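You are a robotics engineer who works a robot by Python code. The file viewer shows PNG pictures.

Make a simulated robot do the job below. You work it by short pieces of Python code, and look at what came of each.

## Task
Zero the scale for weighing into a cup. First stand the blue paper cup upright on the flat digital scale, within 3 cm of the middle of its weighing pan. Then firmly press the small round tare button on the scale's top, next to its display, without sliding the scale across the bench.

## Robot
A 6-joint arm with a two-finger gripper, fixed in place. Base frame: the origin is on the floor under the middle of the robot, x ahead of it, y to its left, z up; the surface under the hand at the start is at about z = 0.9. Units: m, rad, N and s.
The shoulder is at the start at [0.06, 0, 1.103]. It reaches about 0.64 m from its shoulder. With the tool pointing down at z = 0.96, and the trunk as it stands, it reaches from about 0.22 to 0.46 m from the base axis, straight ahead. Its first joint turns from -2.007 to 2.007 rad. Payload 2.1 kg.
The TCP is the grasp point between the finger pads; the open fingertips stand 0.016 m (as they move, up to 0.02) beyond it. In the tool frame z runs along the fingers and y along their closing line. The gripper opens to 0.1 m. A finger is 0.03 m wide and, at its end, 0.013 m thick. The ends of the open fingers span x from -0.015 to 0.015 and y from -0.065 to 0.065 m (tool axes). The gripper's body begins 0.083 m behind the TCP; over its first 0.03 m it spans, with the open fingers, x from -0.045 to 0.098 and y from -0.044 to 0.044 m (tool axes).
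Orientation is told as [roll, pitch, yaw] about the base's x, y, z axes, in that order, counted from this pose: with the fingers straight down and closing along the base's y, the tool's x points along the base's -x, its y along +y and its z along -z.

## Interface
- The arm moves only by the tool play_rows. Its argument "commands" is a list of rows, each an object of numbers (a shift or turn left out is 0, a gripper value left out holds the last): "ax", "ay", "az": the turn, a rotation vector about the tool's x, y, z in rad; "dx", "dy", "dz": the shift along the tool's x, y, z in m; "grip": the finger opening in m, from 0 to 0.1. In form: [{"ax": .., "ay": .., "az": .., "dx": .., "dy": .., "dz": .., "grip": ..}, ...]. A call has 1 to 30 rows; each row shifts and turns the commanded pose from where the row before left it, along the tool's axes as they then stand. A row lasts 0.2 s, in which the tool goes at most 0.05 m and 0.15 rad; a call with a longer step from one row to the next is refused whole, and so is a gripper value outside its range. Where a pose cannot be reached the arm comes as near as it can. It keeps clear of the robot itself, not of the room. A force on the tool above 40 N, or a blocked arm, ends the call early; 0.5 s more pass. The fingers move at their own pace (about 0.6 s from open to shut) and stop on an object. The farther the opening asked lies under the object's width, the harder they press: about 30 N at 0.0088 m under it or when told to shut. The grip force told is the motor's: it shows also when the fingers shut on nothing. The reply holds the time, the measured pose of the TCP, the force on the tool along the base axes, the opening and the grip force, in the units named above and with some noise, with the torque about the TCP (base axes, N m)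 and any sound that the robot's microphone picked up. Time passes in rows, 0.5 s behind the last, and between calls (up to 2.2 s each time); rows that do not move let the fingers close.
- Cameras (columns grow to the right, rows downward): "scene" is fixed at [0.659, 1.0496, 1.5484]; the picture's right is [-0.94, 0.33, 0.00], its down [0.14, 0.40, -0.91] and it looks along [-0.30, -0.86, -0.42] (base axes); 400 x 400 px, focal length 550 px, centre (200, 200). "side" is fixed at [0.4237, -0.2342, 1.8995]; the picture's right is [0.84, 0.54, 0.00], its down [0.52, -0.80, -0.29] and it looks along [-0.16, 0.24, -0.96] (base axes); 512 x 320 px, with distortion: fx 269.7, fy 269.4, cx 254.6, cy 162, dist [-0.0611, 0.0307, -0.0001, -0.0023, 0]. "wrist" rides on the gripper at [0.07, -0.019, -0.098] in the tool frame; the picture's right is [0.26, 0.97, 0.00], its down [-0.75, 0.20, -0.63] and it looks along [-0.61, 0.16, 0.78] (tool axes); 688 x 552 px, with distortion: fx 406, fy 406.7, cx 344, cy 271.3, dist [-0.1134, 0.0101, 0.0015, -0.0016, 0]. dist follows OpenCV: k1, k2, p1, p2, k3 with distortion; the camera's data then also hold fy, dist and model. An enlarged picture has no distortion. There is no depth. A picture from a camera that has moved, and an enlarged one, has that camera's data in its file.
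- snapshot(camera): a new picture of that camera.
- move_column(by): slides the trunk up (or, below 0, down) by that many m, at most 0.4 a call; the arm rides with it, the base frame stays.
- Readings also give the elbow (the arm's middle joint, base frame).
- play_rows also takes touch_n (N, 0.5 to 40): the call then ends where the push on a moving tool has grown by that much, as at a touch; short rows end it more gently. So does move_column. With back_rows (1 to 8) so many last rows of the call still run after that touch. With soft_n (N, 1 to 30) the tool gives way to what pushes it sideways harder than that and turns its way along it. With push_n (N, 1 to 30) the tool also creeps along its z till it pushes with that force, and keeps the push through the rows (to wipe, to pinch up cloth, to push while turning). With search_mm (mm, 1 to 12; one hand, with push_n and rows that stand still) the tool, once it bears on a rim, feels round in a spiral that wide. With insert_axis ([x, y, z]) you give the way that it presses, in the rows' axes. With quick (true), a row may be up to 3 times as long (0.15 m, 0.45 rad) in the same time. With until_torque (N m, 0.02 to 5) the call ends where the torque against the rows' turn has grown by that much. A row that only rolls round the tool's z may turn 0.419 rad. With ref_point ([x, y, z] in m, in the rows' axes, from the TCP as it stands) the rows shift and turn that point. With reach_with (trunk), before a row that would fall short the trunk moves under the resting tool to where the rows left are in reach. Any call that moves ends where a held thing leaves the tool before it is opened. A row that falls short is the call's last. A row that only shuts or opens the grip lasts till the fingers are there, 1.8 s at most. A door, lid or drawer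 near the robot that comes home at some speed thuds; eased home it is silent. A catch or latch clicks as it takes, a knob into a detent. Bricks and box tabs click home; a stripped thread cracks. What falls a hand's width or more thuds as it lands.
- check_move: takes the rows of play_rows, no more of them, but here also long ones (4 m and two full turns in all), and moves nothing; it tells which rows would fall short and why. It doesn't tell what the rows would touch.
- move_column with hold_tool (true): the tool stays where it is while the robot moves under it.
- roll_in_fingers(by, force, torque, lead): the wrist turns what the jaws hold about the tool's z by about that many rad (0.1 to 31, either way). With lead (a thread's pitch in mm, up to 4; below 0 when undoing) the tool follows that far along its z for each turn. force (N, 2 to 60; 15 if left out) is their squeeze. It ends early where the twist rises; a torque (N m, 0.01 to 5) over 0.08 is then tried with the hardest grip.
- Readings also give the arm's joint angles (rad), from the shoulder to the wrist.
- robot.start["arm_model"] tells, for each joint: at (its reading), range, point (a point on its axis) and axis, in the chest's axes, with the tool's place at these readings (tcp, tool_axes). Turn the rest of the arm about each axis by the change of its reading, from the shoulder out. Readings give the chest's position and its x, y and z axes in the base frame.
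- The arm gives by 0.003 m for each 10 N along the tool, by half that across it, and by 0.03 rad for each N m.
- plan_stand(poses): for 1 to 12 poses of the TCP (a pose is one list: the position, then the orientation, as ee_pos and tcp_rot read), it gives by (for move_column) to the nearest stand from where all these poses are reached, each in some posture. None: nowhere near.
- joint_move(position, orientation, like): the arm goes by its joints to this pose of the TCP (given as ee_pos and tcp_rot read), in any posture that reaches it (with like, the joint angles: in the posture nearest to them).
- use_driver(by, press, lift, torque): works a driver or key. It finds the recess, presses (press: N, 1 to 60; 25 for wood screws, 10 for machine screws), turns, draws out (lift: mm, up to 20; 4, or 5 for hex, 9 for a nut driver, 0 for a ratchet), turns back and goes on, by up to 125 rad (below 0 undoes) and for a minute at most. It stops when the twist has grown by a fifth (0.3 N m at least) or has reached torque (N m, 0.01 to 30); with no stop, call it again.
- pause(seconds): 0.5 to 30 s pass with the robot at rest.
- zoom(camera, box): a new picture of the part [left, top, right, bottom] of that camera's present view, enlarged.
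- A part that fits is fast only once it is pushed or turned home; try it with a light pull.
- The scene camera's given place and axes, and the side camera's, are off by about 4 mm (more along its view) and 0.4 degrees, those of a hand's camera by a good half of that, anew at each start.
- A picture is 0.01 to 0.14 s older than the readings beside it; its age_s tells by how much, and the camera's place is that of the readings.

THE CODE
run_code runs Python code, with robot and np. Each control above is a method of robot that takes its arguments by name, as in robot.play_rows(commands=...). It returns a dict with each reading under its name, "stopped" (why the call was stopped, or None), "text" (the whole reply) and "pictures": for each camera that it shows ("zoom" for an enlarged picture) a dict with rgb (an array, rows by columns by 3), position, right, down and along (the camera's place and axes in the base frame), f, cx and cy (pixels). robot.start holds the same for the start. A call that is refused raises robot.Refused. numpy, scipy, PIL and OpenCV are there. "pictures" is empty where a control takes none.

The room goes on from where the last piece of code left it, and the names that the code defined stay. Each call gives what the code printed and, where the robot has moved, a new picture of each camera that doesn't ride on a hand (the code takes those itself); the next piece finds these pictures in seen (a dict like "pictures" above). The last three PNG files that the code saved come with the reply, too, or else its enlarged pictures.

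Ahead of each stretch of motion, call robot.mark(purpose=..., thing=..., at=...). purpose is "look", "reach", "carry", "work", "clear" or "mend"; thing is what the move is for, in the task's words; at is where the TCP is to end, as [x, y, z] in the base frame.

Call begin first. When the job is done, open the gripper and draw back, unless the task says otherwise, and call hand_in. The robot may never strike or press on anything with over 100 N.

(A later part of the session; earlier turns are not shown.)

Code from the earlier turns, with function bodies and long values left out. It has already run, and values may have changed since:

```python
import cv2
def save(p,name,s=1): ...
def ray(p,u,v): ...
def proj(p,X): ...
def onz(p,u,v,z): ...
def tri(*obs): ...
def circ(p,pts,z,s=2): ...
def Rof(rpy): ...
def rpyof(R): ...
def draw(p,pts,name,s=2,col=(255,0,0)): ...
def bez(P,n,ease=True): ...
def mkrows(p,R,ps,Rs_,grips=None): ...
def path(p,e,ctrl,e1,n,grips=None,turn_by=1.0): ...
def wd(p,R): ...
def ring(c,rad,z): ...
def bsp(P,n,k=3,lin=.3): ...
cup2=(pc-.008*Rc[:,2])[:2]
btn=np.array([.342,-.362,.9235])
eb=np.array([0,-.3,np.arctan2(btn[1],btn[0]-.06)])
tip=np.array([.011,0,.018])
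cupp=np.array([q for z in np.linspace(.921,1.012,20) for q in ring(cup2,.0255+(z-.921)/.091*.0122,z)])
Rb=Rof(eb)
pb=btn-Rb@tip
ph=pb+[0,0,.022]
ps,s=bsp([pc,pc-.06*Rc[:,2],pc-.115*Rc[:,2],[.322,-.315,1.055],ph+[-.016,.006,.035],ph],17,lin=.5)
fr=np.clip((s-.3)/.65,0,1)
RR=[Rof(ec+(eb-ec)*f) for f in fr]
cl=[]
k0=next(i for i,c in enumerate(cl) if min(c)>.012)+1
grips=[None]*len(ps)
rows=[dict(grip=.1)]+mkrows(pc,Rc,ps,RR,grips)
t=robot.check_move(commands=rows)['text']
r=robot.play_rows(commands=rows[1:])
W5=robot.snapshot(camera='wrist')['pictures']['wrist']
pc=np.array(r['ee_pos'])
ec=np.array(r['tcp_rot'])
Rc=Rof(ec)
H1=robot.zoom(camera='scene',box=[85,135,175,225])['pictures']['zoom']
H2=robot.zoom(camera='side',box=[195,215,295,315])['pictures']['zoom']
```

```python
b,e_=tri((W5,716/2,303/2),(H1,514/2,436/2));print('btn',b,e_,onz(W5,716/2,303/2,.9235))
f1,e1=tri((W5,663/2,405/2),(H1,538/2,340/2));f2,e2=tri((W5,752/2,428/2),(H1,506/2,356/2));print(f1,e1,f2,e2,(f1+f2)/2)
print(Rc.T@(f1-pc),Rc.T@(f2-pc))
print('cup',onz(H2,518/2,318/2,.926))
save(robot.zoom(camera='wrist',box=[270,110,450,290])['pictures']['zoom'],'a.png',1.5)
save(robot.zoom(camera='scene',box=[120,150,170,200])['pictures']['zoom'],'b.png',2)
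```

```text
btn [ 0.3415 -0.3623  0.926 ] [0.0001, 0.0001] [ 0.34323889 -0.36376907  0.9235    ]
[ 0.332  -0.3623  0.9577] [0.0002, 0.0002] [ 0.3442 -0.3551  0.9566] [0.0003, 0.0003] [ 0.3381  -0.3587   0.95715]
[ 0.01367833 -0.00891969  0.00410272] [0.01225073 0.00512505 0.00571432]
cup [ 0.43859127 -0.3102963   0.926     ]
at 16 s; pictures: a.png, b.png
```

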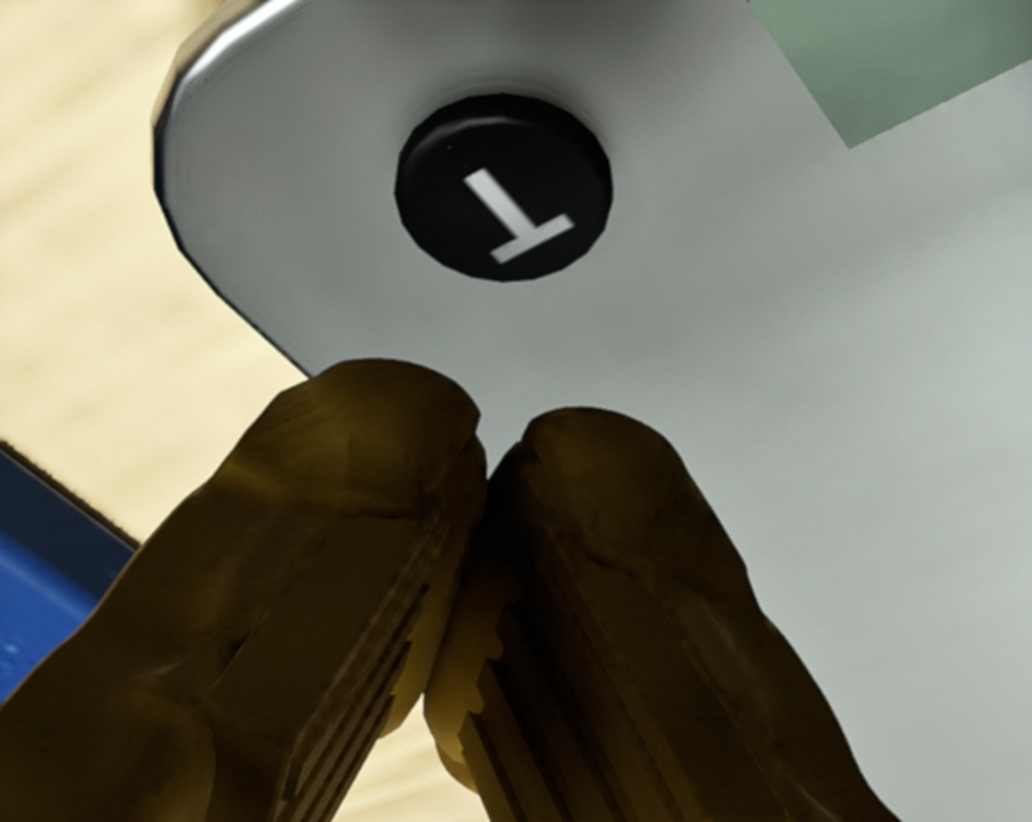

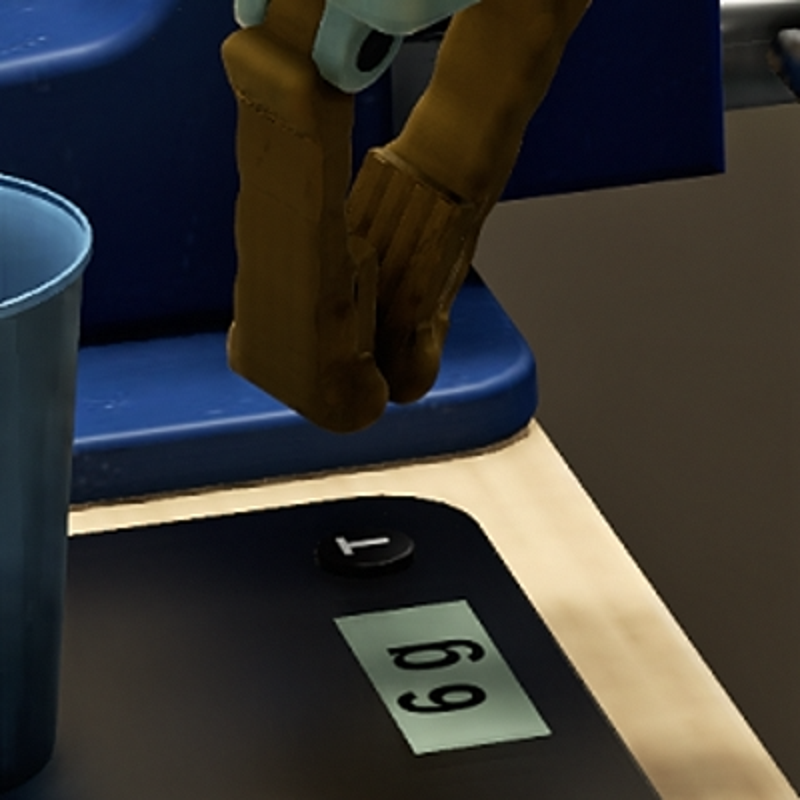

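```python
off=np.array([.002,-.0024,0])
ds=[.005,.010,.014,.017,.019,.0205]+list(np.arange(.0215,.034,.001))
ps=[pc+off*min(1,d/.014)-[0,0,d] for d in ds]
ps+=[ps[-1]+[0,0,u] for u in (0,.005,.016,.03)]
rows=mkrows(pc,Rc,ps,[Rc]*len(ps))
t=robot.check_move(commands=rows)['text'];assert 'every row' in t,t
robot.mark(purpose='work',thing='tare button',at=(pc+off-[0,0,.024]).tolist())
r=robot.play_rows(commands=rows,touch_n=10,back_rows=4);print(r['text'])
W6=robot.snapshot(camera='wrist')['pictures']['wrist'];save(W6,'a.png',1.5)
H1=robot.zoom(camera='scene',box=[85,135,175,225])['pictures']['zoom'];save(H1,'b.png',2)
H2=robot.zoom(camera='side',box=[195,215,295,315])['pictures']['zoom'];save(H2,'c.png',2)
```

```text
t: 21.9
ee_pos: [0.3465, -0.3676, 0.9631]
tcp_rot: [-0.001, -0.333, -0.902]
contact_force: [0.6, -0.2, -0.6]
wrist_torque: [-0.01, 0.01, -0.01]
opening: 0.0
finger_force: 27.7
joint angles: [0.911, 0.942, 0.0, 0.955, 0.002, 0.911, -0.009]
elbow: [0.1827, -0.1579, 1.2052]
joints allow a turn about the tool's z of: [2.967, -2.967]
trunk travel left (down, up): [-0.738, 0.252]
chest position: [0.0004, -0.0003, 1.1029]
chest axes: [[1.0, 0.0, 0.0], [0.0, 1.0, 0.0], [0.0, 0.0, 1.0]]
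heard: click
at 22 s; pictures: scene, side, a.png, b.png, c.png
```

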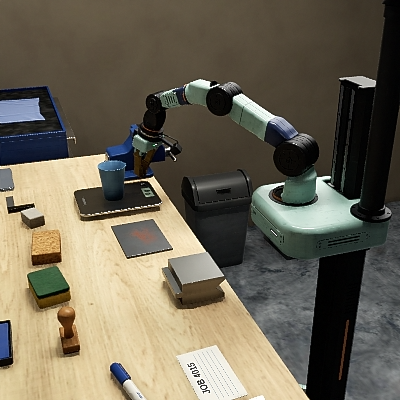

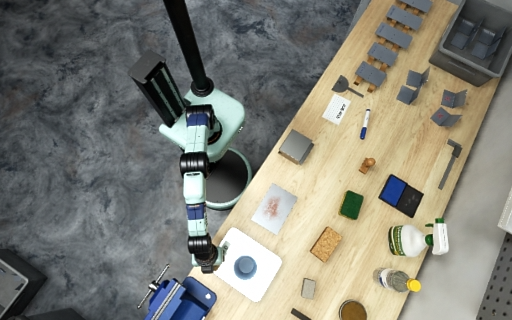

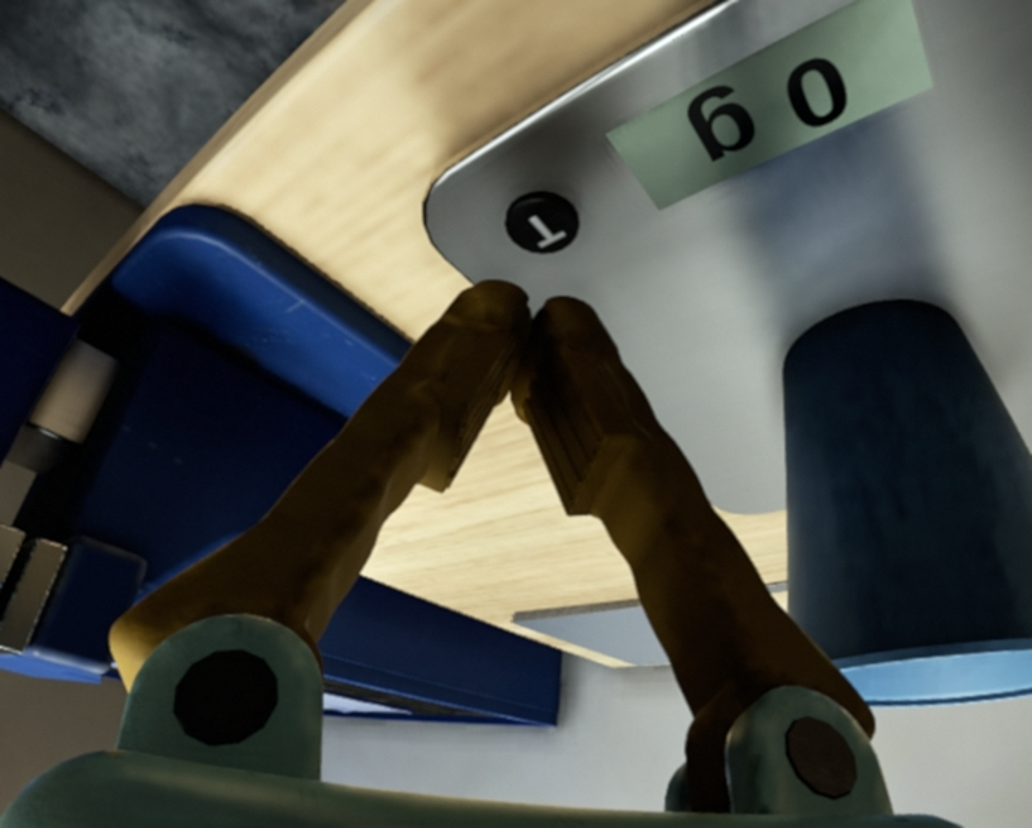

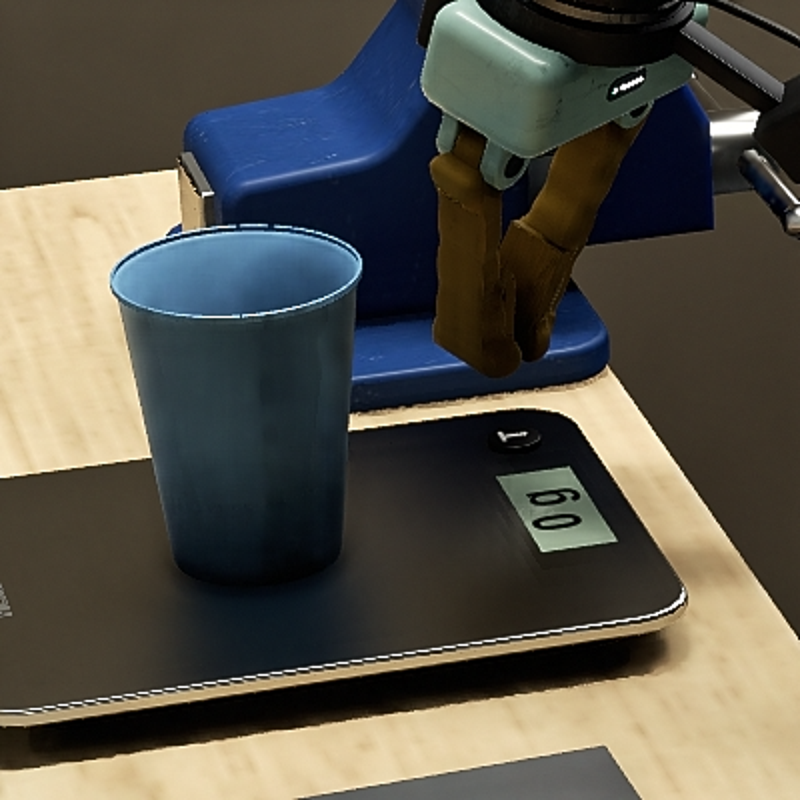

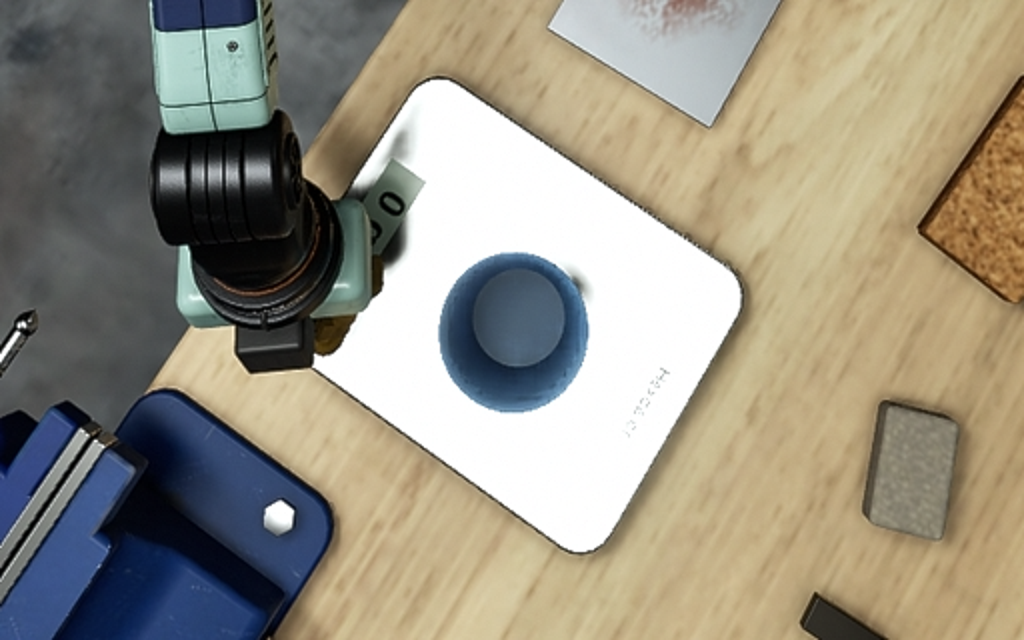

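```python
pc=np.array(r['ee_pos']);ec=np.array(r['tcp_rot']);Rc=Rof(ec)
pe=np.array([.285,-.29,1.10])
grips=[None]*5+[.1]+[None]
rows=path(pc,ec,[pc+[-.02,.025,.07],pe],ec,7,grips)
t=robot.check_move(commands=rows)['text'];assert 'every row' in t,t
robot.mark(purpose='clear',thing='tare button',at=pe.tolist())
r=robot.play_rows(commands=rows);print(r['text'])
H1=robot.zoom(camera='scene',box=[65,115,185,235])['pictures']['zoom'];save(H1,'b.png',2)
H2=robot.zoom(camera='side',box=[195,215,295,315])['pictures']['zoom'];save(H2,'c.png',2)
g=H2['rgb'].min(2)>215
n,l,st,c=cv2.connectedComponentsWithStats(g.astype(np.uint8))
i=1+np.argmax(st[1:,4]);cn=max(cv2.findContours((l==i).astype(np.uint8),cv2.RETR_EXTERNAL,cv2.CHAIN_APPROX_NONE)[0],key=len)[:,0]
P=np.array([onz(H2,u+.5,v+.5,0.923) for u,v in cn])
print(cv2.minAreaRect((P[:,:2]*1000).astype(np.float32)))
```

```text
t: 23.8
ee_pos: [0.2843, -0.2905, 1.1004]
tcp_rot: [-0.001, -0.333, -0.903]
contact_force: [1.1, -0.5, 1.1]
wrist_torque: [0.05, -0.01, 0.02]
opening: 0.0995
finger_force: 0.1
joint angles: [0.913, 0.291, 0.0, 1.405, 0.002, 1.112, -0.009]
elbow: [0.1157, -0.0694, 1.3041]
joints allow a turn about the tool's z of: [2.967, -2.967]
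trunk travel left (down, up): [-0.738, 0.252]
chest position: [0.0005, -0.0004, 1.1029]
chest axes: [[1.0, 0.0, -0.0001], [0.0, 1.0, 0.0001], [0.0001, -0.0001, 1.0]]
((430.3065490722656, -308.8827209472656), (164.76011657714844, 215.2269287109375), 89.68991088867188)
at 24 s; pictures: scene, side, b.png, c.png
```

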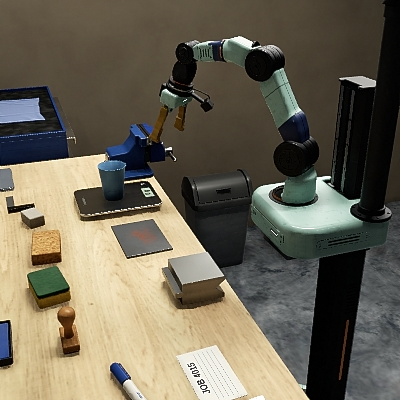

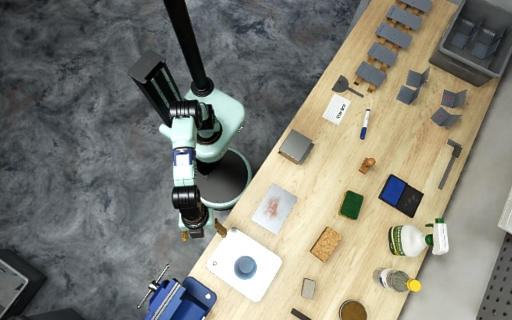

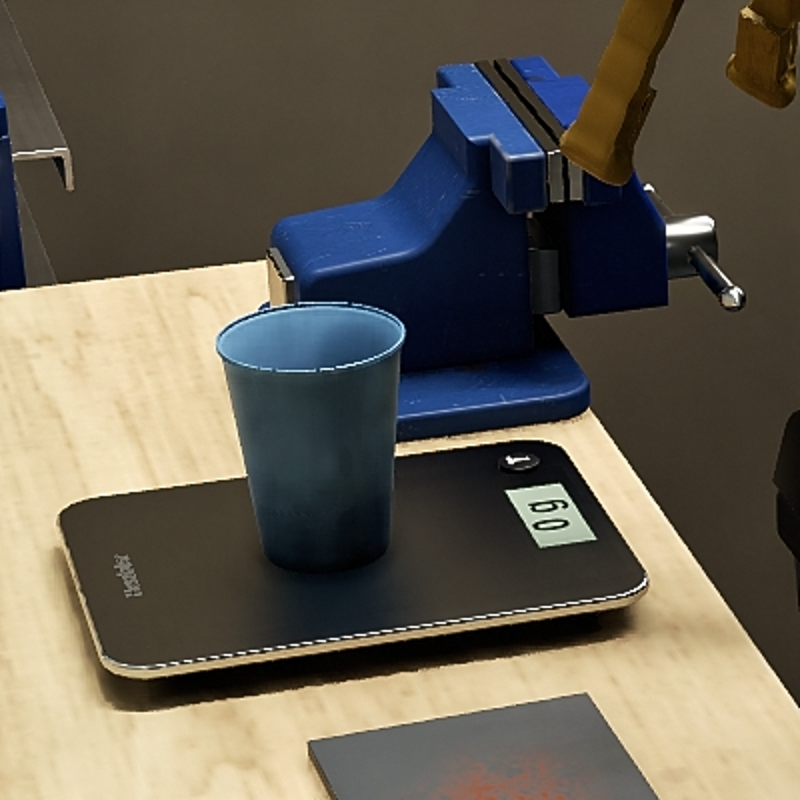

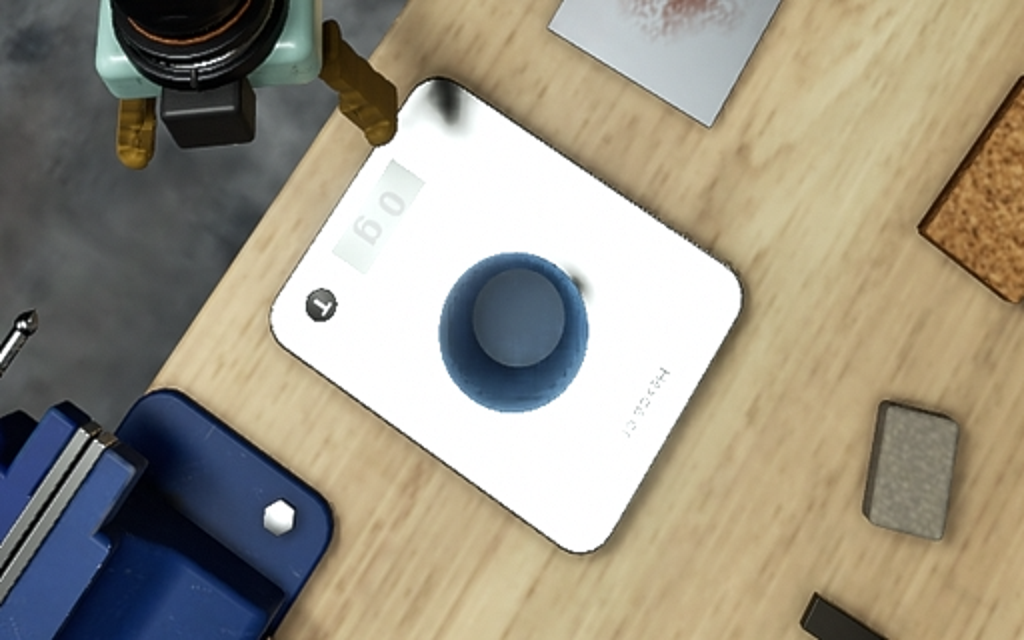

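Request:
hand_in()

```text
Handed in.
```

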